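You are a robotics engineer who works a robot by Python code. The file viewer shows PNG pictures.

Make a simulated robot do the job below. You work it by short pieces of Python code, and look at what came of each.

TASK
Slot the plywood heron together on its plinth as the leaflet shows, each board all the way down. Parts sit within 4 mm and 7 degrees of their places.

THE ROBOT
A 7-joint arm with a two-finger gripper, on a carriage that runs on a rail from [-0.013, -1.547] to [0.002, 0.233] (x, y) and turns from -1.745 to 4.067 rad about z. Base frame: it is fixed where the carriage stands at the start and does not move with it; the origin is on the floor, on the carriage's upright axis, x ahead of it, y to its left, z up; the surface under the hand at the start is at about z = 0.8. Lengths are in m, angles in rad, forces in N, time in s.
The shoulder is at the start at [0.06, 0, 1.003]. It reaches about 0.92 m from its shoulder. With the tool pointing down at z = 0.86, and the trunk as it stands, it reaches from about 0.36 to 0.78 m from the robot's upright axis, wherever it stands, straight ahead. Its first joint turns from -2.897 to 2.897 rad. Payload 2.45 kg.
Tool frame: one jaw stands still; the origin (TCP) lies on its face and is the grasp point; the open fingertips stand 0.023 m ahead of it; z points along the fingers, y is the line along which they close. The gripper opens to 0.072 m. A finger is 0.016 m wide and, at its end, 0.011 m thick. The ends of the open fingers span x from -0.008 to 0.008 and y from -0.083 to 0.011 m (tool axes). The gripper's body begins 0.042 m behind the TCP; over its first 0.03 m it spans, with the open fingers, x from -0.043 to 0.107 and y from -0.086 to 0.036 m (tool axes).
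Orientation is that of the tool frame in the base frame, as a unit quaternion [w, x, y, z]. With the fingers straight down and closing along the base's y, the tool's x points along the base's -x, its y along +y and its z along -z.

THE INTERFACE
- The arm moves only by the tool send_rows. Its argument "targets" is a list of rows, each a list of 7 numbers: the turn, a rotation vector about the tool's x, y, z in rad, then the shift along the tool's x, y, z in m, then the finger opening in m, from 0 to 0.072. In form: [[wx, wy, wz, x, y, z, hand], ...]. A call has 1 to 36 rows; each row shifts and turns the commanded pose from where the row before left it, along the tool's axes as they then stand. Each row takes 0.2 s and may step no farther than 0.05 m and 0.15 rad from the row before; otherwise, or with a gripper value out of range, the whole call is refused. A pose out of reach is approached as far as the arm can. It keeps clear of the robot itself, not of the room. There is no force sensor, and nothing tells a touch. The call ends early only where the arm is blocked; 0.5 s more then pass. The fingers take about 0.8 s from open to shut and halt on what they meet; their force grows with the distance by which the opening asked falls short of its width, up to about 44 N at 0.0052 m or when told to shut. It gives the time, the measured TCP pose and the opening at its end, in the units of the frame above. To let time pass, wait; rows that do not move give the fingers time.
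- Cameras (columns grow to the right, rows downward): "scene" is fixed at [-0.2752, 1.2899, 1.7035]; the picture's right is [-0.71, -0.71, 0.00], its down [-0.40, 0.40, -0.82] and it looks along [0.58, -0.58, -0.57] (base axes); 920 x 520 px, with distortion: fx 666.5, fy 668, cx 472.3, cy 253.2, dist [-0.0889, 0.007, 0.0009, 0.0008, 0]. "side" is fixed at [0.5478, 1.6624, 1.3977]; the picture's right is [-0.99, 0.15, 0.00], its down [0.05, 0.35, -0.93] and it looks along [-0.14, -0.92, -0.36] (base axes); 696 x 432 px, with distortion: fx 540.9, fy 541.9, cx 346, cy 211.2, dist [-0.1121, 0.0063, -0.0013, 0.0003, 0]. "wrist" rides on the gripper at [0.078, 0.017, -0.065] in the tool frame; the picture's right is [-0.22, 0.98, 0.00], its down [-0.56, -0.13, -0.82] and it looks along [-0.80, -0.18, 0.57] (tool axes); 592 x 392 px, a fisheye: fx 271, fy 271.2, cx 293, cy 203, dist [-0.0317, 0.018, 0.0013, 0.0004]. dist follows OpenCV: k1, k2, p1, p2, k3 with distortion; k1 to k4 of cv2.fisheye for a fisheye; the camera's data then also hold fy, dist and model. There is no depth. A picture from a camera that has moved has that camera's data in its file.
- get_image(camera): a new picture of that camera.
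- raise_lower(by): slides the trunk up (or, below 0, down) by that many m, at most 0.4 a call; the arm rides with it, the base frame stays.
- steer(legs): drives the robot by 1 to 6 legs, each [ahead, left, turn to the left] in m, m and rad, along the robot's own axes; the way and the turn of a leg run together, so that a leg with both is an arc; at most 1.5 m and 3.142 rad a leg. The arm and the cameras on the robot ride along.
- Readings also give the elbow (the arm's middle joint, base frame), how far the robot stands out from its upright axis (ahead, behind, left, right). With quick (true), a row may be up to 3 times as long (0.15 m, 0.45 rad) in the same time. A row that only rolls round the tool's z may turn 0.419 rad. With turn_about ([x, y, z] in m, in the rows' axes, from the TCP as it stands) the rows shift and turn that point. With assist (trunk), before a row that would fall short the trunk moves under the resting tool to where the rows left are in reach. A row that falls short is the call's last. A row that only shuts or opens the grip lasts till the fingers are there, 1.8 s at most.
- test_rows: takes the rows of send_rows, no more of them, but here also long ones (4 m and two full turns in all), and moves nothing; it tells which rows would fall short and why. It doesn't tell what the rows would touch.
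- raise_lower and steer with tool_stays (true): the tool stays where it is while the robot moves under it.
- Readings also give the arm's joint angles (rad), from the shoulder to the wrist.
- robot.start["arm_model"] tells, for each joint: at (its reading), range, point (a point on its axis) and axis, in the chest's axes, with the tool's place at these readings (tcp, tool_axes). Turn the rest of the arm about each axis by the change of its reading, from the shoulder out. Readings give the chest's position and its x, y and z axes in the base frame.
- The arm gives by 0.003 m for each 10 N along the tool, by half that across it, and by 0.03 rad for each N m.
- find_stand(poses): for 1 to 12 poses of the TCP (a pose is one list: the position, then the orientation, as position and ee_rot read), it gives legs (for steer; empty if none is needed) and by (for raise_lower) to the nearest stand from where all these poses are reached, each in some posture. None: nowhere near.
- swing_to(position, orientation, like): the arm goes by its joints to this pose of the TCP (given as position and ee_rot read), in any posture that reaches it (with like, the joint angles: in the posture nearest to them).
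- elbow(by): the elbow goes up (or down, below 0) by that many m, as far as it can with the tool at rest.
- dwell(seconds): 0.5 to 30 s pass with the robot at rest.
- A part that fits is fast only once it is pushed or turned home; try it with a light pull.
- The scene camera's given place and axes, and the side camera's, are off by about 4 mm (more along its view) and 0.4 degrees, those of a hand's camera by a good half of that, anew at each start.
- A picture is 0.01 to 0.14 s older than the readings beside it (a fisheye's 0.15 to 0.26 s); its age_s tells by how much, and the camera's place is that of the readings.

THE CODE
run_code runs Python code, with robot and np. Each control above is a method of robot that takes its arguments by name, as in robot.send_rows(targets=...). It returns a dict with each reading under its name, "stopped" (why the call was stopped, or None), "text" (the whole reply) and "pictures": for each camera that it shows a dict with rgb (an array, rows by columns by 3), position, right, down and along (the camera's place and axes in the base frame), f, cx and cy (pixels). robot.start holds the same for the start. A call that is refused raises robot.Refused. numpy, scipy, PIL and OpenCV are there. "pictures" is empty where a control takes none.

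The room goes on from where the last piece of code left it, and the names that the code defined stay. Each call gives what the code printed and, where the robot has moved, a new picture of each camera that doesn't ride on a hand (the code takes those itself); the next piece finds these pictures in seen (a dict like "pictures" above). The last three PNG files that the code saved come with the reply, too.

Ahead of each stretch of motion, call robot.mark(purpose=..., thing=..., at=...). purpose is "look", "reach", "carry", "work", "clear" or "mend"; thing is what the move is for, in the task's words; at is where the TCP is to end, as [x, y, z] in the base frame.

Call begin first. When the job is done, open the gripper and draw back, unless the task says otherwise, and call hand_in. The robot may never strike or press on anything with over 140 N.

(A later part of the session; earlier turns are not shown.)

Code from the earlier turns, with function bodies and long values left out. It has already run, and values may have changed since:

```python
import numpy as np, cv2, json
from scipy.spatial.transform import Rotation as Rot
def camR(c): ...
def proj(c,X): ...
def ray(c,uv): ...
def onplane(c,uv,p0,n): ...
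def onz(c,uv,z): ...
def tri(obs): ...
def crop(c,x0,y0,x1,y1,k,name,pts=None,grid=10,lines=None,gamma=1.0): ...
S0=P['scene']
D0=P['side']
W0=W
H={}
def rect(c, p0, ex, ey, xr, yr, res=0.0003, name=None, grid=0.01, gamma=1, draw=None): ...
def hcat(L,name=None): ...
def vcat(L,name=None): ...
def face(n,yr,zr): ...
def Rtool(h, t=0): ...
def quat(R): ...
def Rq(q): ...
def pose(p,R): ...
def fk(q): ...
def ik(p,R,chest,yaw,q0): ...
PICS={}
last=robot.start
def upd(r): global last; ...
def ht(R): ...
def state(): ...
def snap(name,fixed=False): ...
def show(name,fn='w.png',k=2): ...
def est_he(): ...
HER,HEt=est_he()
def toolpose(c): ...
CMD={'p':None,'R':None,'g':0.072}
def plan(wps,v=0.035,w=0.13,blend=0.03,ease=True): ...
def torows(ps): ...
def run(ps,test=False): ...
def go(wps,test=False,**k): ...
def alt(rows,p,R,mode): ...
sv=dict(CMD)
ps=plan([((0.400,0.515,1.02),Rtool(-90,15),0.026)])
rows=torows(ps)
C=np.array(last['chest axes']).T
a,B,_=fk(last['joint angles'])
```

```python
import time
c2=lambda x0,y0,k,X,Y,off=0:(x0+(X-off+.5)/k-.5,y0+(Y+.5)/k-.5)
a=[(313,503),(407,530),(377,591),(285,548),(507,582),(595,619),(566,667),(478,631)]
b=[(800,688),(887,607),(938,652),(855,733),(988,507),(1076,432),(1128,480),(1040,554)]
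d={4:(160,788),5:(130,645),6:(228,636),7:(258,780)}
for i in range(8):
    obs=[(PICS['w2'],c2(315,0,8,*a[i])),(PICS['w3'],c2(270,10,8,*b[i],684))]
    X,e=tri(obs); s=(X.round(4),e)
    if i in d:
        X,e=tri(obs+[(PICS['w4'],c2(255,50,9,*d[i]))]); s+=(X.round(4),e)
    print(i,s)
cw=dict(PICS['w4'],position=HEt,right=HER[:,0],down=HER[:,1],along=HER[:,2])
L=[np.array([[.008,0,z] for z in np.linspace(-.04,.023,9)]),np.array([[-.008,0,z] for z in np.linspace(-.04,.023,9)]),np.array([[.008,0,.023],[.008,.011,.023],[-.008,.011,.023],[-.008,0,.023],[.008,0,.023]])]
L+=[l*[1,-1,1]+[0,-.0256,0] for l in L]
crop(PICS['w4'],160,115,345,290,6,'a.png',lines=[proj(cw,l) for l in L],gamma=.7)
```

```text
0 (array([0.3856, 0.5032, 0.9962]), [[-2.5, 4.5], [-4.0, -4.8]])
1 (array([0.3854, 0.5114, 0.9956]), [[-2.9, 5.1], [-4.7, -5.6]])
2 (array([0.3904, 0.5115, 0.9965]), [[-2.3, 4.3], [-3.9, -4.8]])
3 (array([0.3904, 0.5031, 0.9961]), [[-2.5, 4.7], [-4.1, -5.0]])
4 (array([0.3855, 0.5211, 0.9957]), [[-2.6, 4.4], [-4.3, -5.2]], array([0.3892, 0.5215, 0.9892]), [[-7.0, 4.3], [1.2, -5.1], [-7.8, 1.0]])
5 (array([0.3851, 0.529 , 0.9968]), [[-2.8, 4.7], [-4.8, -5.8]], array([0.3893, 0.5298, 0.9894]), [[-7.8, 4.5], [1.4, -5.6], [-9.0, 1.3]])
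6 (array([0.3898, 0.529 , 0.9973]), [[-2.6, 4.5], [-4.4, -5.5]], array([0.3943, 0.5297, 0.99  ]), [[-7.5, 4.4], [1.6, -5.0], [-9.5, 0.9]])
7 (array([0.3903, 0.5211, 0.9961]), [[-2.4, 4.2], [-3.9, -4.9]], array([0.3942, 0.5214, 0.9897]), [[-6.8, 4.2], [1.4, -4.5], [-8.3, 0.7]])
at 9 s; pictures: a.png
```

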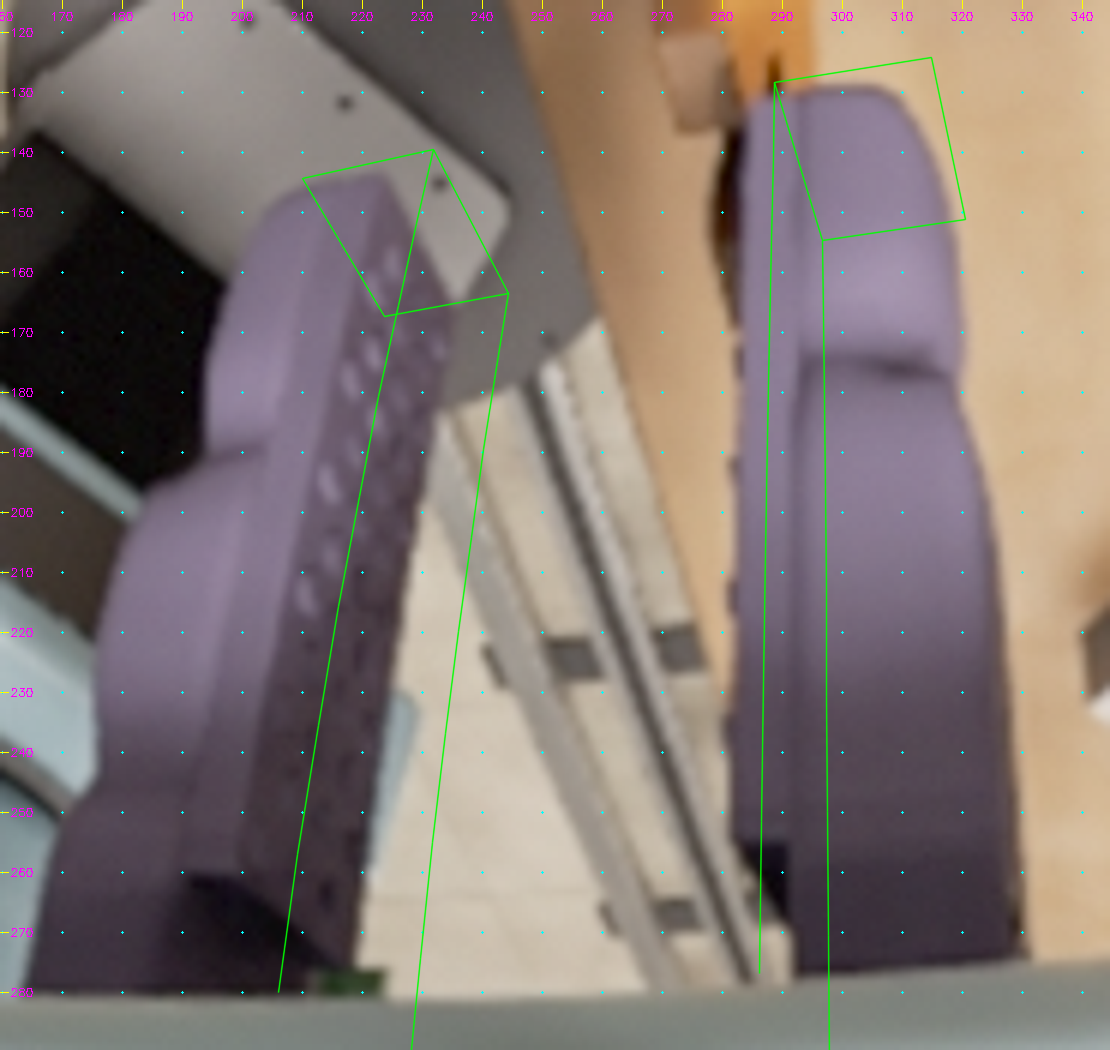

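```python
from scipy.ndimage import map_coordinates
V={};PRI={};GROUPS={}
def addp(n,v,s,mean=None):
    v=np.array(v,float);V[n]=v.copy();PRI[n]=(v.copy() if mean is None else np.array(mean,float),np.broadcast_to(np.array(s,float),v.shape).copy())
rv=lambda w:cv2.Rodrigues(np.array(w,float))[0]
addp('he',np.zeros(6),[.004]*3+[.003]*3)
addp('cS',np.zeros(6),[.007]*3+[.006]*3);addp('cD',np.zeros(6),[.007]*3+[.006]*3)
PICS['w0_S']=S0;PICS['w0_D']=D0
def regpic(n):
    c=PICS[n]
    if 'tp' in c and 'p:'+n not in V:
        p,R=toolpose(c)
        c['p0']=(p+c['tp'])/2; c['R0']=Rot.from_matrix(np.array([R,c['tR']])).mean().as_matrix()
        addp('p:'+n,np.zeros(6),[.0012]*3+[.0006]*3)
for n in list(PICS): regpic(n)
def tool(n,V_=None):
    V_=V_ or V;c=PICS[n];d=V_['p:'+n];return c['p0']+d[3:],rv(d[:3])@c['R0']
def cblocks(n): return ['he','p:'+n] if 'tp' in PICS[n] else ['c'+n[-1]]
def cam(n,V_=None):
    V_=V_ or V;c=PICS[n]
    if 'tp' in c:
        p,R=tool(n,V_);h=V_['he'];Rc=R@rv(h[:3])@HER;pc=p+R@(HEt+h[3:])
    else:
        h=V_['c'+n[-1]];Rc=rv(h[:3])@camR(c);pc=c['position']+h[3:]
    return dict(c,position=pc,right=Rc[:,0],down=Rc[:,1],along=Rc[:,2])
def solve(it=6,free=None,verbose=True,only=None):
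    names=[n for n in V if free is None or n in free]
    idx={};k=0
    for n in names: idx[n]=slice(k,k+len(V[n]));k+=len(V[n])
    for _ in range(it):
        Hh=np.zeros((k,k));g=np.zeros(k)
        for n in names:
            m,s=PRI[n];i=np.arange(idx[n].start,idx[n].stop);Hh[i,i]+=1/s**2;g[i]+=(V[n]-m)/s**2
        for gn,(f,bl,sig,wt) in GROUPS.items():
            if only is not None and not only(gn): continue
            bl=[b for b in bl if b in idx]
            if not bl: continue
            r=f(V)
            if len(r)==0: continue
            J=[];I=[]
            for b in bl:
                for j in range(len(V[b])):
                    if PRI[b][1][j]<1e-7: continue
                    o=V[b][j];V[b][j]=o+1e-6;J.append((f(V)-r)/1e-6);V[b][j]=o;I.append(idx[b].start+j)
            if not J: continue
            J=np.array(J).T;I=np.array(I);w_=wt/sig**2/(1+(r/(1.5*sig))**2)
            Hh[np.ix_(I,I)]+=J.T@(J*w_[:,None]);g[I]+=J.T@(w_*r)
        D_=1/np.sqrt(np.diag(Hh));Ci=np.linalg.inv(Hh*D_[:,None]*D_)*D_[:,None]*D_;dx=-Ci@g
        for n in names: V[n]+=dx[idx[n]]
    global SD
    SD={n:np.sqrt(np.diag(Ci))[idx[n]] for n in names}
def report(names=(),groups=None):
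    for gn,(f,bl,sig,wt) in GROUPS.items():
        if groups is not None and not groups(gn): continue
        r=f(V)
        if len(r): print(gn,len(r),'med %.2f rms %.2f'%(np.median(abs(r)),np.sqrt(np.mean(r**2))),end='; ')
    print()
    for n in names: print(n,(V[n]*1000).round(2),'+-',(SD[n]*1000).round(2) if n in SD else '')
# objects: name -> (blocks(pic), verts(V,pic), edges)
OBJ={}
addp('plinth',[0.52,0.249,0.823,np.radians(-47)],[.02,.02,.02,.1]);addp('plS',[.18,.11,.044,.022,.007,.026],[.005,.005,.002,.002,.001,.003])
def plframe(V_=None):
    V_=V_ or V;x,y,z,a=V_['plinth'];return np.array([x,y,z]),rv([0,0,a])
def plverts(V_,pic=None):
    L,Wd,sp,sl,sw,hh=V_['plS'];o,R=plframe(V_);sq=np.array([[1,1,0],[1,-1,0],[-1,-1,0],[-1,1,0]])*.5
    return o+np.vstack([sq*[L,Wd,0],sq*[sw,sl,0]+[sp/2,0,0],sq*[sw,sl,0]-[sp/2,0,0]])@R.T
OBJ['plinth']=(lambda pic:['plinth','plS'],plverts,[(4*k+i,4*k+(i+1)%4) for k in range(3) for i in range(4)])
def addpts(gn,pic,obj,ids,uvs,sig=0.6,wt=1):
    uvs=np.array(uvs,float);bl,vf,_=OBJ[obj]
    GROUPS[gn]=(lambda V_:(proj(cam(pic,V_),vf(V_,pic)[ids])-uvs).ravel(),cblocks(pic)+bl(pic),sig,wt)
addpts('pt:S',"w0_S",'plinth',[0,1,2,3],[(522.2,227.7),(566.9,228.3),(573.7,271.9),(523.9,270.9)])
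addpts('pt:D',"w0_D",'plinth',[0,1,2,3],[(244.8,220.5),(272,209.5),(318.2,224.3),(290.5,236.2)])
h2=lambda L:[(x/2-.25,y/2-.25) for x,y in L]
addpts('pt:w0','w0','plinth',[0,1],[(463.5,98.8),(424.2,51)])
addpts('pt:w1','w1','plinth',[0,1,3],h2([(638,220),(504,146),(817,43)]),1)
addpts('pt:w2','w2','plinth',[0,1,3],h2([(231,230),(146,142),(388,116)]),1)
addpts('pt:w3','w3','plinth',[1,2],h2([(456,471),(416,326)]),1)
addpts('pt:w4','w4','plinth',[0,1,2,3],h2([(917,481),(821,546),(683,463),(792,368)]),1)
# leg top, provisional
addp('lt',[.39,.516,.98,0,.015,.0055,.006],[.02,.02,.02,.05,.005,.003,.001])
def ltv(V_,pic=None):
    x,y,z,a,o,i,T=V_['lt'];T=T/2
    return np.array([x,y,z])+np.array([[-T,-o,0],[-T,-i,0],[T,-i,0],[T,-o,0],[-T,i,0],[-T,o,0],[T,o,0],[T,i,0]])@rv([0,0,a]).T
OBJ['lt']=(lambda pic:['lt'],ltv,[])
addpts('lt:w2','w2','lt',list(range(8)),[c2(315,0,8,*p) for p in a],.5)
addpts('lt:w3','w3','lt',list(range(8)),[c2(270,10,8,*p,684) for p in b],.5)
addpts('lt:w4','w4','lt',[4,5,6,7],[c2(255,50,9,*d[i]) for i in (4,5,6,7)],.7)
solve(15);report(['he','cS','cD','plinth','plS','lt']+['p:w%d'%i for i in range(5)])
```

```text
pt:S 8 med 0.19 rms 0.27; pt:D 8 med 0.23 rms 0.39; pt:w0 4 med 0.29 rms 0.40; pt:w1 6 med 0.82 rms 1.15; pt:w2 6 med 2.12 rms 2.73; pt:w3 4 med 0.65 rms 0.75; pt:w4 8 med 0.54 rms 0.98; lt:w2 16 med 0.26 rms 0.40; lt:w3 16 med 0.25 rms 0.33; lt:w4 8 med 0.51 rms 0.71; 
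he [ 0.61  5.35 -1.12  8.58 -4.29 -3.44] +- [2.74 3.23 2.58 1.43 0.73 2.67]
cS [-1.14 -2.07 -2.52 -1.55  1.62  0.49] +- [4.26 4.79 4.13 5.15 5.26 5.44]
cD [-0.2   0.62 -4.16 -1.59  2.26 -0.16] +- [3.6  5.7  3.79 5.09 5.62 5.28]
plinth [ 513.79  251.4   826.48 -827.01] +- [1.   1.03 3.03 4.65]
plS [183.21 111.47  44.    22.     7.    26.  ] +- [1.05 0.81 2.   2.   1.   3.  ]
lt [386.97 514.93 979.68   2.42  14.85   5.53   5.63] +- [0.64 0.64 3.19 8.41 0.21 0.14 0.18]
p:w0 [-0.36  0.23  0.01 -0.09 -0.16 -0.2 ] +- [1.18 1.17 1.19 0.57 0.58 0.58]
p:w1 [ 0.66  0.09  0.18 -0.08  0.58 -0.02] +- [1.17 1.16 1.19 0.55 0.55 0.58]
p:w2 [-0.75 -0.27 -0.82  1.27 -1.53  0.09] +- [1.18 1.19 1.19 0.54 0.55 0.56]
p:w3 [ 0.72 -0.09  0.22 -0.45  2.75 -0.88] +- [1.17 1.18 1.17 0.42 0.44 0.56]
p:w4 [-0.4  -0.01  0.51 -0.62 -1.69  1.  ] +- [1.18 1.19 1.18 0.53 0.53 0.57]
at 9 s; pictures: none, as the robot has not moved
```

```python
w=robot.get_image(camera='wrist')['pictures']['wrist']
g=lambda im:cv2.cvtColor(im,cv2.COLOR_RGB2GRAY).astype(np.float32)
for box in [(330,160,470,285),(250,40,330,125),(480,110,580,300)]:
    x0,y0,x1,y1=box
    print(cv2.phaseCorrelate(g(w['rgb'])[y0:y1,x0:x1],g(PICS['w4']['rgb'])[y0:y1,x0:x1],cv2.createHanningWindow((x1-x0,y1-y0),cv2.CV_32F)))
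print([ (k,c['age_s']) for k,c in PICS.items()])
def wire(pic,obj):
    bl,vf,E=OBJ[obj];X=vf(V,pic);c=cam(pic)
    return [proj(c,np.linspace(X[i],X[j],8)) for i,j in E]
def view(pic,objs,k=5,name=None,m=12,box=None,gamma=1,draw=True):
    L=sum([wire(pic,o) for o in objs],[]);A=np.vstack(L);h,w=PICS[pic]['rgb'].shape[:2]
    if box is None: box=(max(0,int(A[:,0].min())-m),max(0,int(A[:,1].min())-m),min(w,int(A[:,0].max())+m),min(h,int(A[:,1].max())+m))
    return crop(PICS[pic],*box,k,name,lines=L if draw else None,gamma=gamma,grid=20)
vcat([hcat([view('w1',['plinth'],4),view('w2',['plinth'],4)]),hcat([view('w3',['plinth'],4),view('w4',['plinth'],4)])],'a.png')
for gn in ['pt:w1','pt:w2','pt:w3','pt:w4']: print(gn,GROUPS[gn][0](V).round(1))
```

```text
((0.05127921131003177, 0.47234483432082186), 0.9686614358027776)
((-0.05652926111993395, -0.016522640455683302), 0.928446763753891)
((0.011159682362517742, 0.020129642241883516), 0.9258908653259277)
[('w0', 0.233), ('w1', 0.243), ('w2', 0.25), ('w3', 0.231), ('w4', 0.227), ('w4_S', 0.022), ('w4_D', 0.025), ('w0_S', 0.028), ('w0_D', 0.032)]
pt:w1 [ 1.   0.   1.3 -0.6  2.2 -0.2]
pt:w2 [-2.4 -3.1 -1.8 -4.8 -0.  -1.8]
pt:w3 [0.9 0.2 0.4 1.1]
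pt:w4 [-0.1 -0.5  0.5 -0.4  0.5  1.2  0.8  2.2]
at 9 s; pictures: a.png
```

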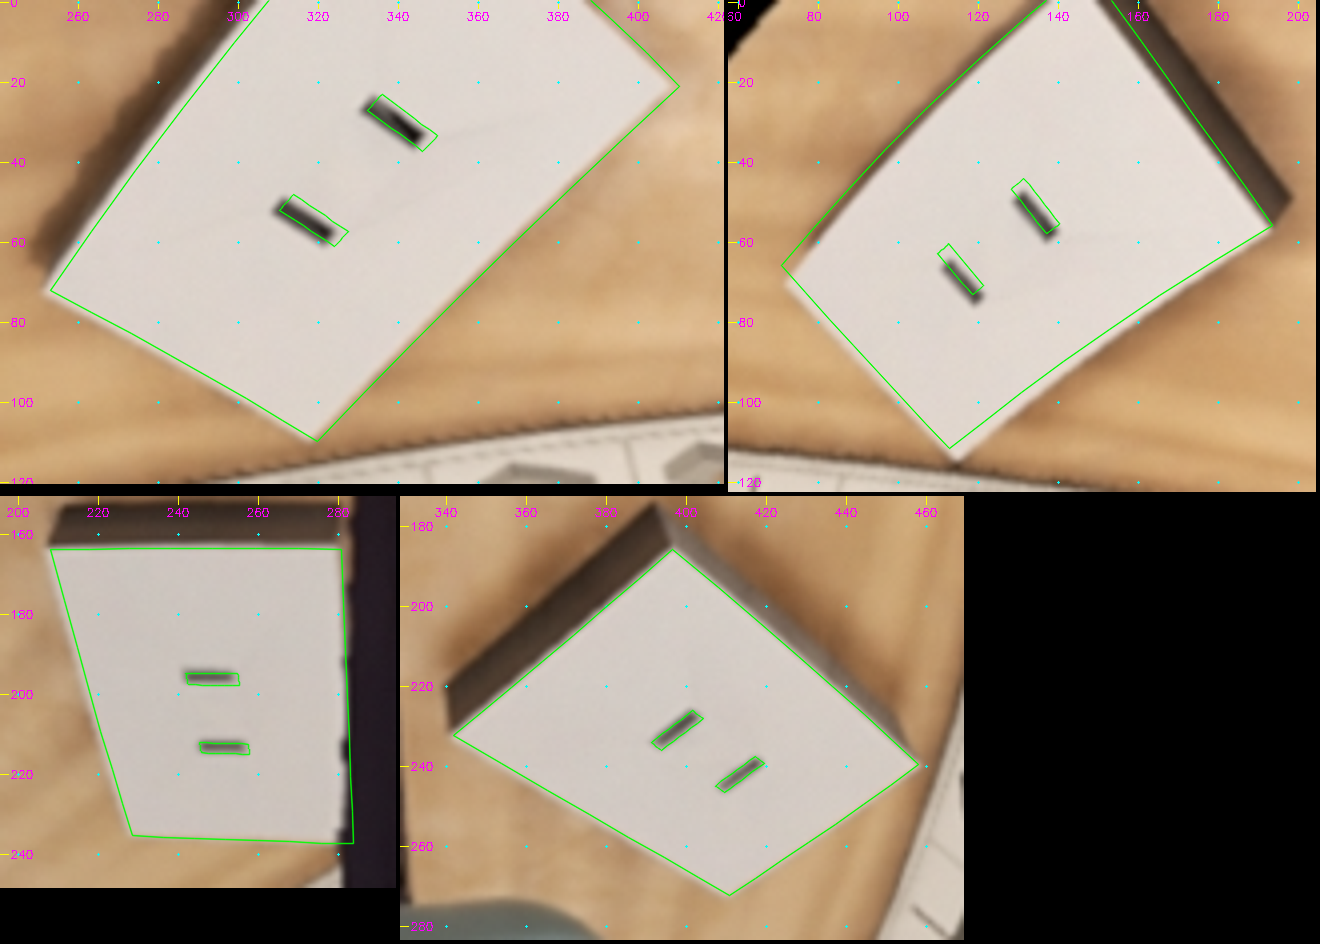

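```python
PICS['w4']['rgb']=w['rgb']
for n in ('w1','w2','w3'): PRI['p:'+n]=(np.zeros(6),np.array([.003,.003,.012,.004,.004,.001]))
def snap(name,fixed=True):
    time.sleep(0.6)
    w=robot.get_image(camera='wrist')['pictures']['wrist']
    PICS[name]=dict(w,tp=np.array(last['position']),tR=Rq(last['ee_rot']),q=last['joint angles'],gap=last['finger_gap'],cmd=dict(CMD))
    regpic(name)
    if fixed:
        PICS[name+'_S']=robot.get_image(camera='scene')['pictures']['scene']
        PICS[name+'_D']=robot.get_image(camera='side')['pictures']['side']
    return PICS[name]
hcat([crop(PICS['w0'],85,155,170,285,7,None,gamma=.5),crop(PICS['w0'],270,120,335,285,6,None,gamma=.5)],'a.png')
hcat([crop(PICS['w4'],180,135,250,290,7,None,gamma=.7),crop(PICS['w4'],270,120,335,290,7,None,gamma=.7)],'b.png')
solve(15);report(['he','cS','cD','plinth','plS','lt']+['p:w%d'%i for i in range(5)])
```

```text
pt:S 8 med 0.11 rms 0.16; pt:D 8 med 0.17 rms 0.29; pt:w0 4 med 0.32 rms 0.50; pt:w1 6 med 0.17 rms 0.22; pt:w2 6 med 0.32 rms 0.42; pt:w3 4 med 0.41 rms 0.43; pt:w4 8 med 0.66 rms 0.89; lt:w2 16 med 0.18 rms 0.34; lt:w3 16 med 0.19 rms 0.32; lt:w4 8 med 0.48 rms 0.47; 
he [-0.82  3.24 -3.13  4.18 -0.98  0.08] +- [2.77 3.35 3.15 1.79 1.5  2.75]
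cS [ 0.09 -2.37 -0.4   0.33  0.79  0.05] +- [4.29 4.77 4.13 5.19 5.27 5.45]
cD [ 0.83  0.24 -2.3  -0.62  1.75 -0.64] +- [3.64 5.71 3.81 5.1  5.61 5.27]
plinth [ 517.5   254.23  825.67 -823.93] +- [1.25 1.36 3.29 4.81]
plS [181.61 110.49  44.    22.     7.    26.  ] +- [1.1  0.83 2.   2.   1.   3.  ]
lt [392.29 515.36 978.66  -3.68  14.57   5.39   5.54] +- [1.62 1.41 3.64 9.01 0.26 0.15 0.19]
p:w0 [-0.12  0.22  0.09 -0.1   0.03 -0.12] +- [1.19 1.19 1.19 0.59 0.59 0.59]
p:w1 [ 0.34  0.02 -0.67 -0.78  1.75  0.12] +- [2.93 2.92 7.53 1.64 1.63 0.95]
p:w2 [  0.27   0.75 -23.65   4.49  -6.23  -0.05] +- [2.79 2.86 6.36 2.18 2.49 0.89]
p:w3 [ 0.3   0.07 -0.12 -0.17  2.15 -0.17] +- [2.65 2.92 5.4  1.28 1.34 0.91]
p:w4 [-0.1  -0.14  0.44  0.03 -0.01  0.16] +- [1.18 1.19 1.19 0.59 0.59 0.58]
at 9 s; pictures: a.png, b.png
```

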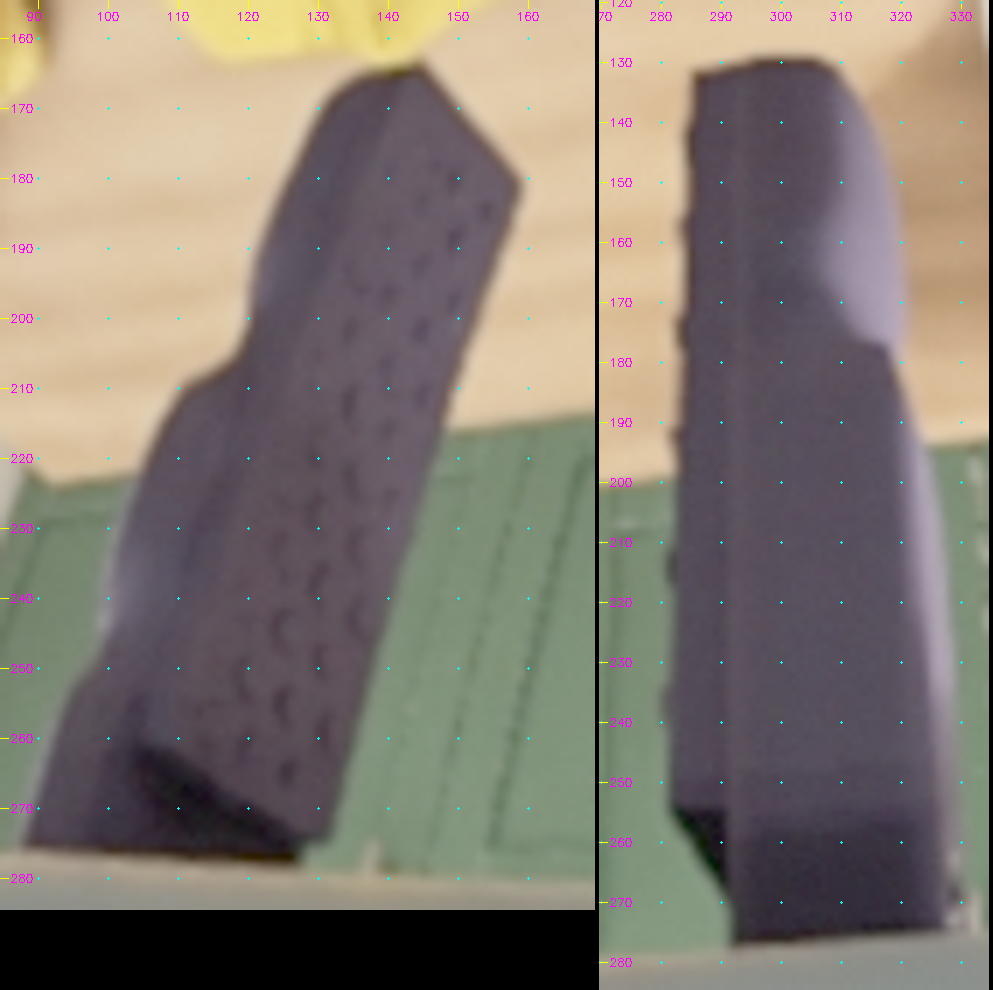

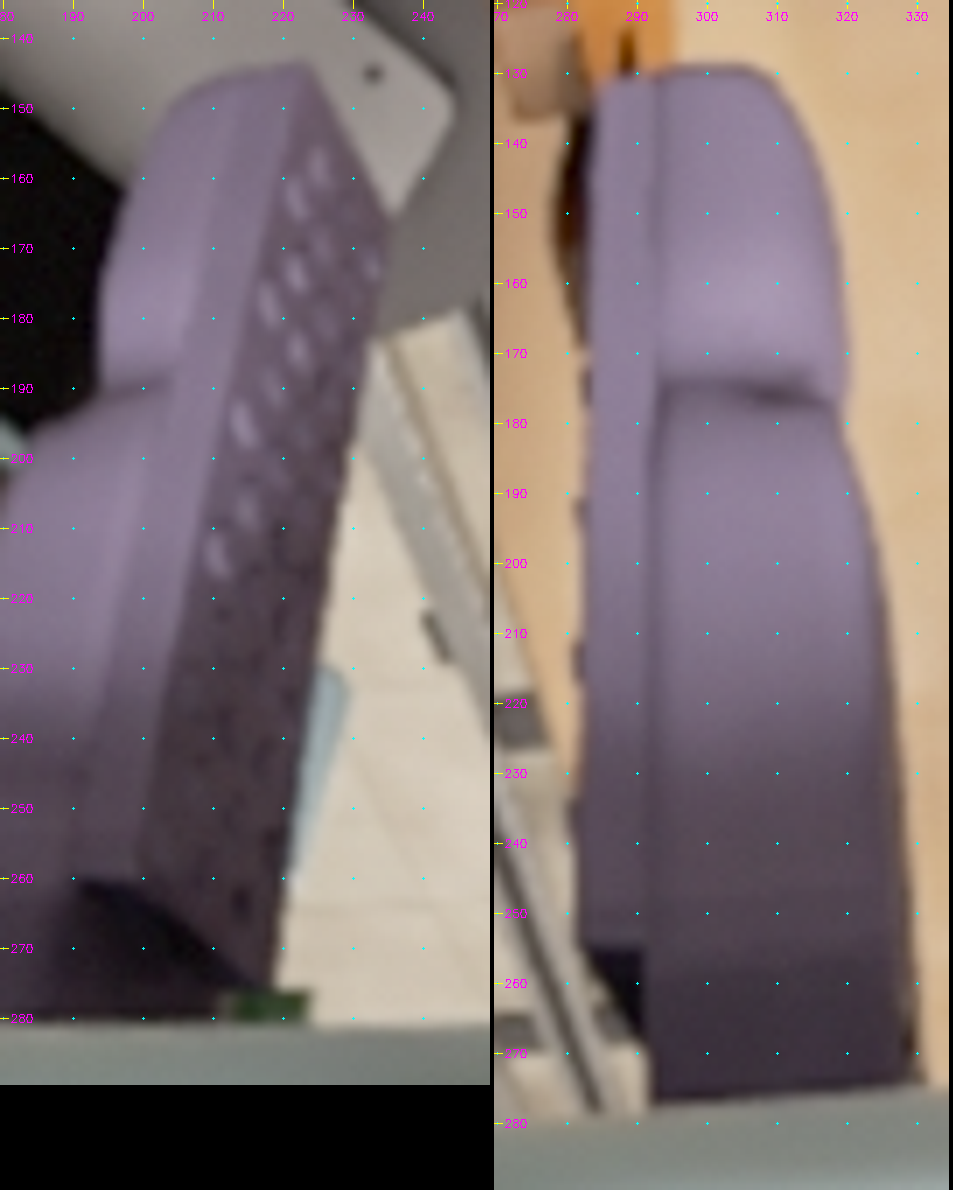

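```python
addp('pad',[.0075,.023,.008,-.023,0.0,0.0],[.0007,.0004,.001,.003,.0003,.001])
def hecam(V_):
    h=V_['he'];Rc=rv(h[:3])@HER;return dict(W0,position=HEt+h[3:],right=Rc[:,0],down=Rc[:,1],along=Rc[:,2])
def padres(V_):
    a,zt,b,zr,y0,dg=V_['pad']
    X=[[a,y0,zt],[b,y0,zr]];U=[(285.3,131.7),(281.7,254.3)]
    for gp,us in [(.072,[(144.8,163.3),(159.3,181),(111.3,260),(131.3,274.3)]),(.026,[(223,143.3),(235.7,166.3),(199,258),(218.5,276)]),(.05,[(172.8,155.8),(186.8,174.3)])]:
        y=-gp-y0-dg;X+=[[a,y,zt],[-a,y,zt],[b,y,zr],[-b,y,zr]][:len(us)];U+=us
    return (proj(hecam(V_),X)-np.array(U)).ravel()
GROUPS['pad']=(padres,['he','pad'],0.8,1)
def fingermask(gap):
    c=hecam(V);m=np.zeros((392,592),np.uint8)
    for s,y0 in((1,0),(-1,-gap)):
        X=[[x,y0+s*y,z] for x in(-.009,.009) for y,z in((-.0005,.0235),(.011,.0235),(.014,.005),(-.0005,-.042),(.02,-.042))]
        cv2.fillConvexPoly(m,cv2.convexHull(proj(c,X).round().astype(np.int32)),1)
    m[270:,55:400]=1
    yy,xx=np.mgrid[:392,:592];m[np.hypot(xx-295,yy-200)>292]=1
    return cv2.dilate(m,np.ones((5,5),np.uint8))
def lin(pic):
    c=PICS[pic]
    if 'lin' not in c: c['lin']=((c['rgb']/255.)**1.5*255).astype(np.float32)
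    return c['lin']
VIS={}
def edges(pic,obj,rng=2.0,step=2.0,end=1.5,thr=10,sig=0.35,sel=None,wt=0.35,hide=None):
    bl,vf,E=OBJ[obj];X=vf(V,pic);c=cam(pic);im=lin(pic);h,w=im.shape[:2]
    mask=fingermask(PICS[pic].get('gap',.072)) if 'tp' in PICS[pic] else np.zeros((h,w),np.uint8)
    I=[];Jx=[];T=[];U=[];N=[]
    for ei,(i,j) in enumerate(E):
        if sel is not None and not sel(ei,i,j): continue
        uv=proj(c,np.linspace(X[i],X[j],5));Lp=np.linalg.norm(np.diff(uv,axis=0),axis=1).sum()
        if Lp<2*end+.3 or Lp>900: continue
        n=int(min(25,max(1,(Lp-2*end)//step+1)));ts=np.linspace(end/Lp,1-end/Lp,n) if n>1 else np.array([.5])
        Pw=X[i]+ts[:,None]*(X[j]-X[i]);u=proj(c,Pw);t_=proj(c,Pw+(X[j]-X[i])*1e-3)-u;t_/=np.linalg.norm(t_,axis=1)[:,None];nn=t_[:,::-1]*[1,-1]
        ok=np.ones(n,bool)
        if obj in VIS: ok&=VIS[obj](pic,ei,Pw,c['position'])
        if hide is not None: ok&=~hide(Pw,c['position'],u)
        for k in np.where(ok)[0]:
            x,y=u[k]
            if not(3<x<w-4 and 3<y<h-4) or mask[int(y),int(x)]: continue
            s=np.arange(-rng-.5,rng+.51,.125)
            Q=u[k]+s[:,None,None]*nn[k]+np.array([-.7,0,.7])[None,:,None]*t_[k]
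            pr=np.stack([map_coordinates(SPL(pic)[ch],[Q[...,1],Q[...,0]],order=3,prefilter=False,mode='nearest').mean(1) for ch in range(3)],1)
            gr=np.linalg.norm(pr[8:]-pr[:-8],axis=1);sc=s[4:-4]
            pk=[m for m in range(1,len(gr)-1) if gr[m]>=gr[m-1] and gr[m]>gr[m+1] and gr[m]>thr]
            if not pk: continue
            m=max(pk,key=lambda m:gr[m]*np.exp(-(sc[m]/rng)**2));den=gr[m-1]-2*gr[m]+gr[m+1]
            o=sc[m]+.125*.5*(gr[m-1]-gr[m+1])/den
            I.append(i);Jx.append(j);T.append(ts[k]);U.append(u[k]+o*nn[k]);N.append(nn[k])
    gn='e:%s:%s'%(obj,pic)
    if not I: GROUPS.pop(gn,None);return
    I,Jx,T,U,N=map(np.array,(I,Jx,T,U,N));EDG[gn]=U
    def f(V_):
        X=vf(V_,pic);return ((proj(cam(pic,V_),X[I]+T[:,None]*(X[Jx]-X[I]))-U)*N).sum(1)
    GROUPS[gn]=(f,cblocks(pic)+bl(pic),sig,wt)
EDG={}
def SPL(pic):
    from scipy.ndimage import spline_filter
    c=PICS[pic]
    if 'spl' not in c: c['spl']=[spline_filter(lin(pic)[...,k],3,output=np.float32) for k in range(3)]
    return c['spl']
for n,g_ in dict(w0=.072,w1=.072,w2=.072,w3=.05,w4=.026).items(): PICS[n]['gap']=g_
PRI['p:w2']=(np.array([0,0,-.024,.006,-.009,0]),np.array([.003,.003,.012,.005,.005,.001]))
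solve(8)
for it in range(2):
    for n in ['w0','w1','w2','w3','w4']: edges(n,'plinth')
    for n in ['w0_S','w0_D']: edges(n,'plinth',sel=lambda e,i,j:e<4)
    for k in [k for k in GROUPS if k.startswith('pt:')]: del GROUPS[k]
    solve(5)
report(['he','pad','cS','cD','plinth','plS','lt']+['p:w%d'%i for i in range(5)])
print(padres(V).round(1))
```

```text
lt:w2 16 med 0.22 rms 0.35; lt:w3 16 med 0.16 rms 0.32; lt:w4 8 med 0.43 rms 0.46; pad 24 med 0.28 rms 1.78; e:plinth:w0 86 med 0.10 rms 0.14; e:plinth:w1 109 med 0.07 rms 0.10; e:plinth:w2 120 med 0.07 rms 0.12; e:plinth:w3 92 med 0.12 rms 0.20; e:plinth:w4 117 med 0.11 rms 0.14; e:plinth:w0_S 88 med 0.09 rms 0.14; e:plinth:w0_D 74 med 0.07 rms 0.24; 
he [-0.69  4.96 -7.84 -0.78  1.09  1.92] +- [1.39 1.71 1.74 0.5  0.39 0.7 ]
pad [  7.48  23.12   7.38 -30.48   0.24   1.28] +- [0.2  0.39 0.24 0.56 0.26 0.57]
cS [ 2.43 -3.78 -0.77  2.86 -1.83  1.07] +- [3.45 3.63 3.18 4.29 3.97 4.66]
cD [ 1.39 -0.93 -1.62 -0.52 -0.04 -0.58] +- [2.78 3.43 3.45 4.98 4.66 4.91]
plinth [ 519.98  254.73  826.39 -823.56] +- [0.6  0.65 1.09 2.33]
plS [180.38 110.48  43.98  20.85   6.76  26.  ] +- [0.37 0.24 0.21 0.46 0.2  3.  ]
lt [396.23 514.54 982.4   -7.46  14.     5.17   5.33] +- [0.66 0.72 1.16 7.9  0.14 0.12 0.16]
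p:w0 [-0.39  0.45 -0.29 -0.2  -0.09 -0.34] +- [1.12 1.16 1.14 0.58 0.59 0.54]
p:w1 [ 0.45  0.06 -5.09 -1.2   0.73  0.07] +- [2.69 2.67 3.03 0.95 0.97 0.65]
p:w2 [  0.11   1.32 -35.4    7.28  -9.15   0.15] +- [2.36 2.44 2.4  0.96 1.02 0.76]
p:w3 [ 0.8   1.06 -7.19  0.43  0.12 -0.07] +- [1.96 2.27 2.39 0.76 0.68 0.83]
p:w4 [-0.31 -0.53  1.07  0.16  0.08  0.27] +- [1.1  1.13 1.14 0.57 0.57 0.52]
[-0.2  0.5 -0.1 -0.6 -0.1 -0.2  0.3  0.2 -1.9  0.4  0.2 -0.   0.4  0.6
 -0.3  0.1 -0.   0.8  0.1 -1.2  5.7 -1.5  5.8  0.1]
at 9 s; pictures: none, as the robot has not moved
```

```python
def padres(V_):
    a,zt,b,zr,y0,dg=V_['pad']
    X=[[a,y0,zt],[b,y0,zr]];U=[(285.3,131.7),(281.7,254.3)]
    for gp,us in [(.072,[(144.8,163.3),(159.3,181),(111.3,260),(131.3,274.3)]),(.026,[(223,143.3),(235.7,166.3),(199,258),(218.5,276)])]:
        y=-gp-y0-dg;X+=[[a,y,zt],[-a,y,zt],[b,y,zr],[-b,y,zr]][:len(us)];U+=us
    return (proj(hecam(V_),X)-np.array(U)).ravel()
GROUPS['pad']=(padres,['he','pad'],0.8,1);PRI['pad'][0][3]=-.03
solve(4)
x,y,z=V['lt'][:3]
hcat([rect(cam(n),[x+s*.0028,y,z],[0,-1,0],[0,0,1],(-.035,.035),(-.19,.012),res=.00022,gamma=.7) for n,s in(('w2',-1),('w3',-1),('w0_S',-1),('w4',1))],'a.png')
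for n,a_,b_ in [('leg1',(509,338.3),(340.5,271.2)),('leg2',(366,439.5),(370.3,364.3)),('tail',(413.7,406),(360,330.8)),('breast',(460.7,372.5),(350.3,299.8)),('neck',(432,331.3),(290.8,294.7)),('body',(350,393.5),(308.3,354)),('wings',(333,355.3),(251,346.8))]:
    X,e=tri([(cam('w0_S'),a_),(cam('w0_D'),b_)]);print(n,X.round(4),e);H[n]=X
```

```text
leg1 [0.3896 0.5269 0.8028] [[0.0, 0.1], [-0.0, -0.0]]
leg2 [0.3879 0.8901 0.8038] [[-0.0, 0.2], [-0.1, -0.2]]
tail [0.3877 0.7823 0.8037] [[-0.0, 0.4], [-0.2, -0.3]]
breast [0.388  0.6641 0.8045] [[-0.0, 0.2], [-0.1, -0.2]]
neck [0.5132 0.6238 0.8049] [[0.0, 0.3], [-0.2, -0.2]]
body [0.4936 0.8451 0.8045] [[0.0, -0.1], [0.1, 0.1]]
wings [0.5976 0.809  0.8057] [[-0.0, 0.2], [-0.1, -0.2]]
at 9 s; pictures: a.png
```

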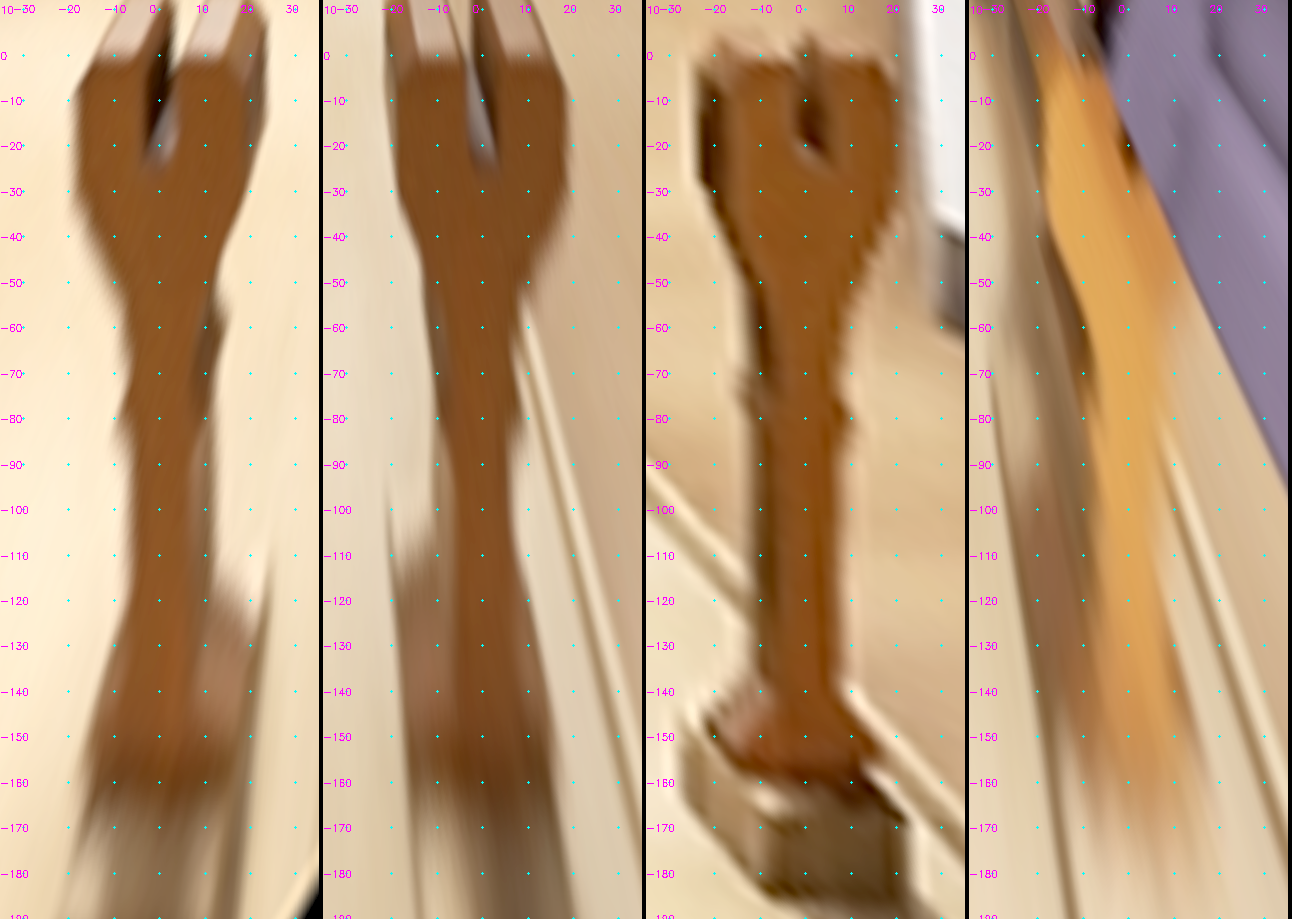

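```python
from matplotlib.path import Path as MPath
```

```text
Traceback (most recent call last):
  File "code18", line 2, in <module>
    from matplotlib.path import Path as MPath
ModuleNotFoundError: No module named 'matplotlib'
at 9 s; pictures: none, as the robot has not moved
```

```python
def inpoly(poly,Q):
    x,y=Q[...,0,None],Q[...,1,None];a=poly;b=np.roll(poly,-1,0)
    c=((a[:,1]>y)!=(b[:,1]>y))&(x<(b[:,0]-a[:,0])*(y-a[:,1])/(b[:,1]-a[:,1]+1e-15)+a[:,0])
    return c.sum(-1)%2==1
addp('T',[.0056],[.0005])
SH={};BD={}
def addshape(n,pts,sym,s=1.5,fix=(),hidden=()):
    pts=np.array(pts,float)/1000;sg=np.ones_like(pts)*s/1000
    for i,k in fix: sg[i,k]=1e-8
    addp('s:'+n,pts.ravel(),sg.ravel());SH[n]=dict(sym=sym,hidden=hidden)
def outline(n,V_=None):
    p=(V_ or V)['s:'+n].reshape(-1,2)
    return np.vstack([p,(p*[-1,1])[::-1]]) if SH[n]['sym'] else p
base=lambda pic:pic[:-2] if pic[-2:] in('_S','_D') else pic
def bpose(o,pic=None,V_=None):
    V_=V_ or V;b=BD[o];d=V_['b:'+o];p=b['p']+d[3:];R=b['R']@rv(d[:3])
    if b['hand'] and pic is not None:
        tp,tR=tool(base(pic),V_);return tp+tR@p,tR@R
    return p,R
def inside(o,pic,Pw,C,T=None):
    p,R=bpose(o,pic);T=V['T'][0]/2-5e-5;a=(Pw-p)@R;dv=(C-p)@R-a;dv/=np.linalg.norm(dv,axis=1)[:,None]
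    dn=np.where(abs(dv[:,1])<1e-6,1e-6,dv[:,1]);s0=(-T-a[:,1])/dn;s1=(T-a[:,1])/dn
    lo=np.maximum(np.minimum(s0,s1),.0006);hi=np.minimum(np.maximum(s0,s1),np.linalg.norm(C-Pw,axis=1))
    s=lo[:,None]+(hi-lo)[:,None]*np.linspace(0,1,60)**1.5
    Q=(a[:,None]+s[...,None]*dv[:,None])[...,[0,2]]
    return (hi>lo)&inpoly(outline(BD[o]['shape']),Q).any(1)
def addboard(o,shape,p,R,hand=False,sig=(.02,.02,.03,.004,.004,.004),vmin=-9):
    BD[o]=dict(shape=shape,p=np.array(p,float),R=np.array(R),hand=hand,vmin=vmin);addp('b:'+o,np.zeros(6),sig)
    P2=outline(shape);n=len(P2)
    E=[(i,(i+1)%n) for i in range(n)]+[(n+i,n+(i+1)%n) for i in range(n)]
    for i in range(n):
        a=P2[i]-P2[i-1];b=P2[(i+1)%n]-P2[i]
        if a@b<np.cos(np.radians(22))*np.linalg.norm(a)*np.linalg.norm(b): E.append((i,n+i))
    def vf(V_,pic):
        P2=outline(shape,V_);T=V_['T'][0]/2;p,R=bpose(o,pic,V_);k=len(P2)
        X=np.vstack([np.c_[P2[:,0],np.full(k,s*T),P2[:,1]] for s in(-1,1)]);return p+X@R.T
    OBJ[o]=(lambda pic:['b:'+o,'s:'+shape,'T']+(['p:'+base(pic)] if hand and pic!=base(pic) else []),vf,E)
    def vis(pic,ei,Pw,C):
        p,R=bpose(o,pic);return ~inside(o,pic,Pw,C)&(((Pw-p)@R)[:,2]>BD[o]['vmin'])
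    VIS[o]=vis
def wire(pic,obj):
    bl,vf,E=OBJ[obj];X=vf(V,pic);c=cam(pic);out=[]
    for ei,(i,j) in enumerate(E):
        Pw=np.linspace(X[i],X[j],13);u=proj(c,Pw)
        if obj in VIS:
            ok=VIS[obj](pic,ei,(Pw[1:]+Pw[:-1])/2,c['position']);out+=[u[k:k+2] for k in np.where(ok)[0]]
        else: out.append(u)
    return out
Rz=lambda deg:rv([0,0,np.radians(deg)])
addshape('leg',[(3.3,-23),(3.3,-4),(5.2,0),(14,0),(18,-7),(18,-32),(8,-55),(6.3,-73),(8.8,-81),(6,-89),(6,-142),(16,-153),(16,-158),(10,-158),(10,-174),(8,-178)],True,fix=[(2,1),(3,1)])
addboard('leg1t','leg',V['lt'][:3],Rz(-90),sig=(.01,.01,.02,.004,.004,.004),vmin=-.157)
for k in [k for k in GROUPS if k.startswith('lt:')]: del GROUPS[k]
for it in range(3):
    for n in ['w2','w3','w4']: edges(n,'leg1t',rng=1.5,step=1.5)
    edges('w0_S','leg1t',rng=1,step=1.5)
    solve(4)
report(['he','T','b:leg1t','plinth','plS']);print(bpose('leg1t'));print((outline('leg')[:16]*1000).round(1).tolist())
hcat([view(n,['leg1t'],7,gamma=.7,m=6) for n in('w2','w3','w4')],'a.png')
```

```text
pad 20 med 0.22 rms 0.59; e:plinth:w0 86 med 0.09 rms 0.14; e:plinth:w1 109 med 0.06 rms 0.10; e:plinth:w2 120 med 0.08 rms 0.12; e:plinth:w3 92 med 0.12 rms 0.20; e:plinth:w4 117 med 0.11 rms 0.14; e:plinth:w0_S 88 med 0.10 rms 0.15; e:plinth:w0_D 74 med 0.06 rms 0.24; e:leg1t:w2 196 med 0.12 rms 0.28; e:leg1t:w3 188 med 0.11 rms 0.31; e:leg1t:w4 149 med 0.18 rms 0.45; e:leg1t:w0_S 104 med 0.10 rms 0.19; 
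he [-0.57  5.52 -8.02 -0.74  1.06  1.57] +- [1.28 1.51 1.68 0.5  0.38 0.69]
T [5.82] +- [0.06]
b:leg1t [-2.25 -0.28  0.87  0.14  0.01  0.04] +- [1.4  1.63 2.93 0.6  0.64 0.96]
plinth [ 519.95  254.71  826.51 -823.33] +- [0.59 0.62 1.04 2.22]
plS [180.4  110.49  43.99  20.85   6.76  26.  ] +- [0.36 0.23 0.21 0.46 0.2  3.  ]
(array([0.39635293, 0.5146018 , 0.9828552 ]), array([[ 8.75232620e-04,  9.99997077e-01,  2.25385759e-03],
       [-9.99999577e-01,  8.74592464e-04,  2.84996898e-04],
       [ 2.83024858e-04, -2.25410607e-03,  9.99997419e-01]]))
[[3.3, -23.1], [3.2, -4.5], [5.1, 0.0], [13.9, 0.0], [18.8, -8.0], [18.8, -32.6], [9.7, -55.5], [6.4, -72.5], [9.8, -81.2], [6.9, -89.1], [7.0, -141.1], [17.0, -152.5], [16.0, -158.0], [10.0, -158.0], [10.0, -174.0], [8.0, -178.0]]
at 9 s; pictures: a.png
```

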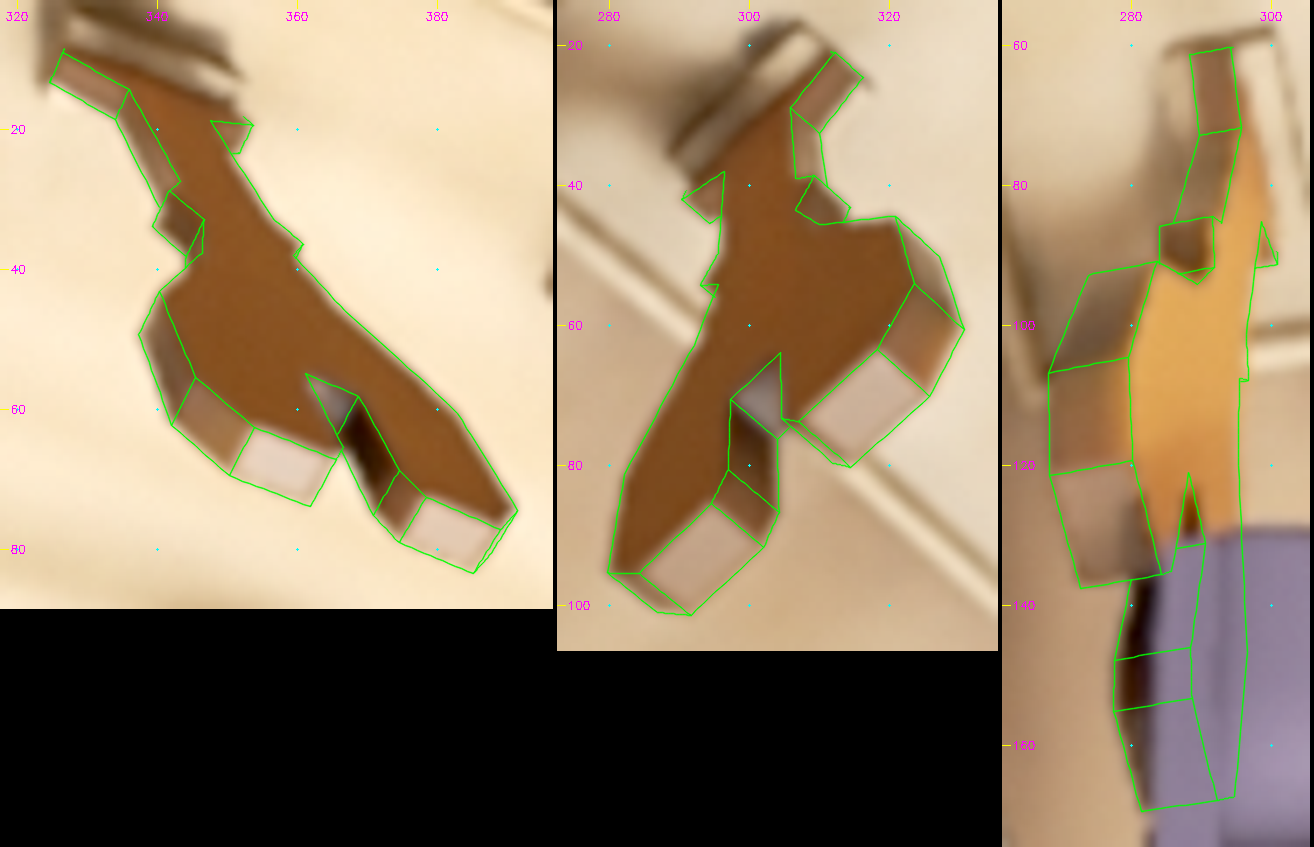

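```python
def sync(pic):
    # take the fitted true pose of the tool as the commanded one from here on
    p,R=tool(pic);print('sync',((p-CMD['p'])*1000).round(2),(Rot.from_matrix(R@CMD['R'].T).as_rotvec()*1000).round(1));CMD['p'],CMD['R']=p,R
sync('w4')
lp,lR=bpose('leg1t')
gp=lp+[0.0028,-0.001,-0.014]
Rg=Rtool(-90,15)
go([(gp+[.003,0,.022],Rg,.022),(gp+[.002,0,.004],Rg,.018),(gp,Rg,.016)],v=0.02,blend=.006)
snap('g1a')
go([(gp,Rg,0.0)],ease=False)
snap('g1b')
hcat([crop(PICS[n],225,20,345,230,5,None,gamma=.8) for n in('g1a','g1b')],'a.png')
```

```text
sync [2.92 0.98 0.5 ] [-0.4 -3.   1.1]
rows 5 err mm [-1.8 -0.  -1.4] rot mrad [-0.8 -2.1 -6. ]
t 10.8 p [0.3974, 0.5136, 0.9675] h/t/roll (np.float64(-90.34), np.float64(14.95), np.float64(0.12)) gap 0.016 q [-0.452, 0.387, -0.588, 2.135, 0.524, 0.805, 1.262]
rows 1 err mm [-1.8 -0.  -1.3] rot mrad [-0.8 -2.1 -6. ]
t 11.5 p [0.3974, 0.5136, 0.9676] h/t/roll (np.float64(-90.34), np.float64(14.95), np.float64(0.12)) gap 0.0059 q [-0.452, 0.387, -0.588, 2.135, 0.524, 0.803, 1.262]
at 12 s; pictures: scene, side, a.png
```

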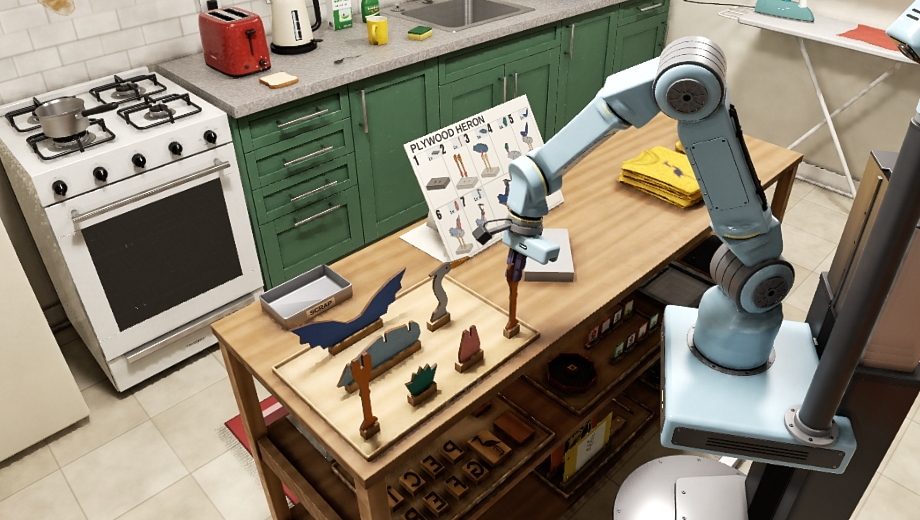

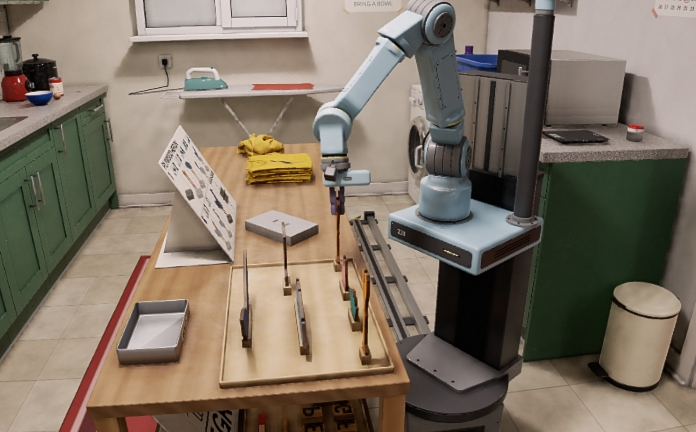

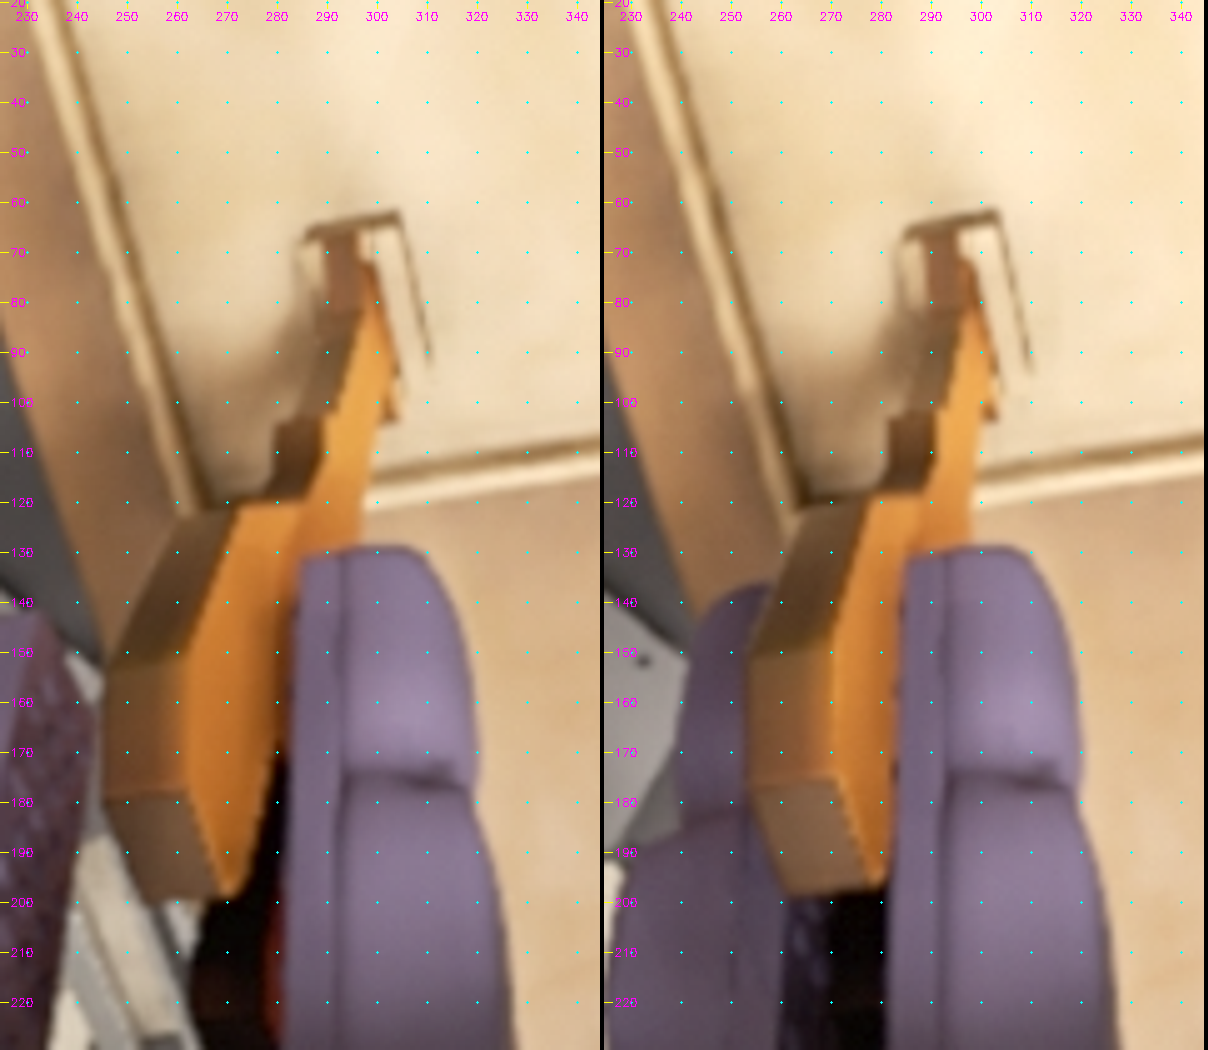

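```python
for i in range(3):
    r=robot.get_image(camera='wrist');w=r['pictures']['wrist'];print(r['taken'],r['text'],w['age_s'],w['position'])
    for box in [(330,160,470,285),(225,130,285,230),(480,110,580,300),(270,40,330,120)]:
        x0,y0,x1,y1=box
        print(np.round(cv2.phaseCorrelate(g(w['rgb'])[y0:y1,x0:x1],g(PICS['g1b']['rgb'])[y0:y1,x0:x1],cv2.createHanningWindow((x1-x0,y1-y0),cv2.CV_32F))[0],2),end=' ')
    print();time.sleep(1)
print(PICS['g1a']['age_s'],PICS['g1b']['age_s'],PICS['g1a']['position'],PICS['g1b']['position'])
hcat([crop(c,225,20,345,230,5,None,gamma=.8) for c in(PICS['g1b'],w)],'a.png')
```

```text
taken 0.255 [0.4162 0.5712 1.0515]
[0.04 0.51] [-0.08  0.12] [-0.01 -0.  ] [-0.05 -0.02] 
 taken 0.255 [0.4162 0.5712 1.0515]
[0.   0.49] [0.08 0.1 ] [-0.  0.] [0.04 0.03] 
 taken 0.255 [0.4162 0.5712 1.0515]
[-0.    0.45] [-0.  0.] [-0.03  0.01] [ 0.05 -0.06] 
0.24 0.255 [0.4163 0.5711 1.0515] [0.4162 0.5712 1.0515]
at 12 s; pictures: a.png
```

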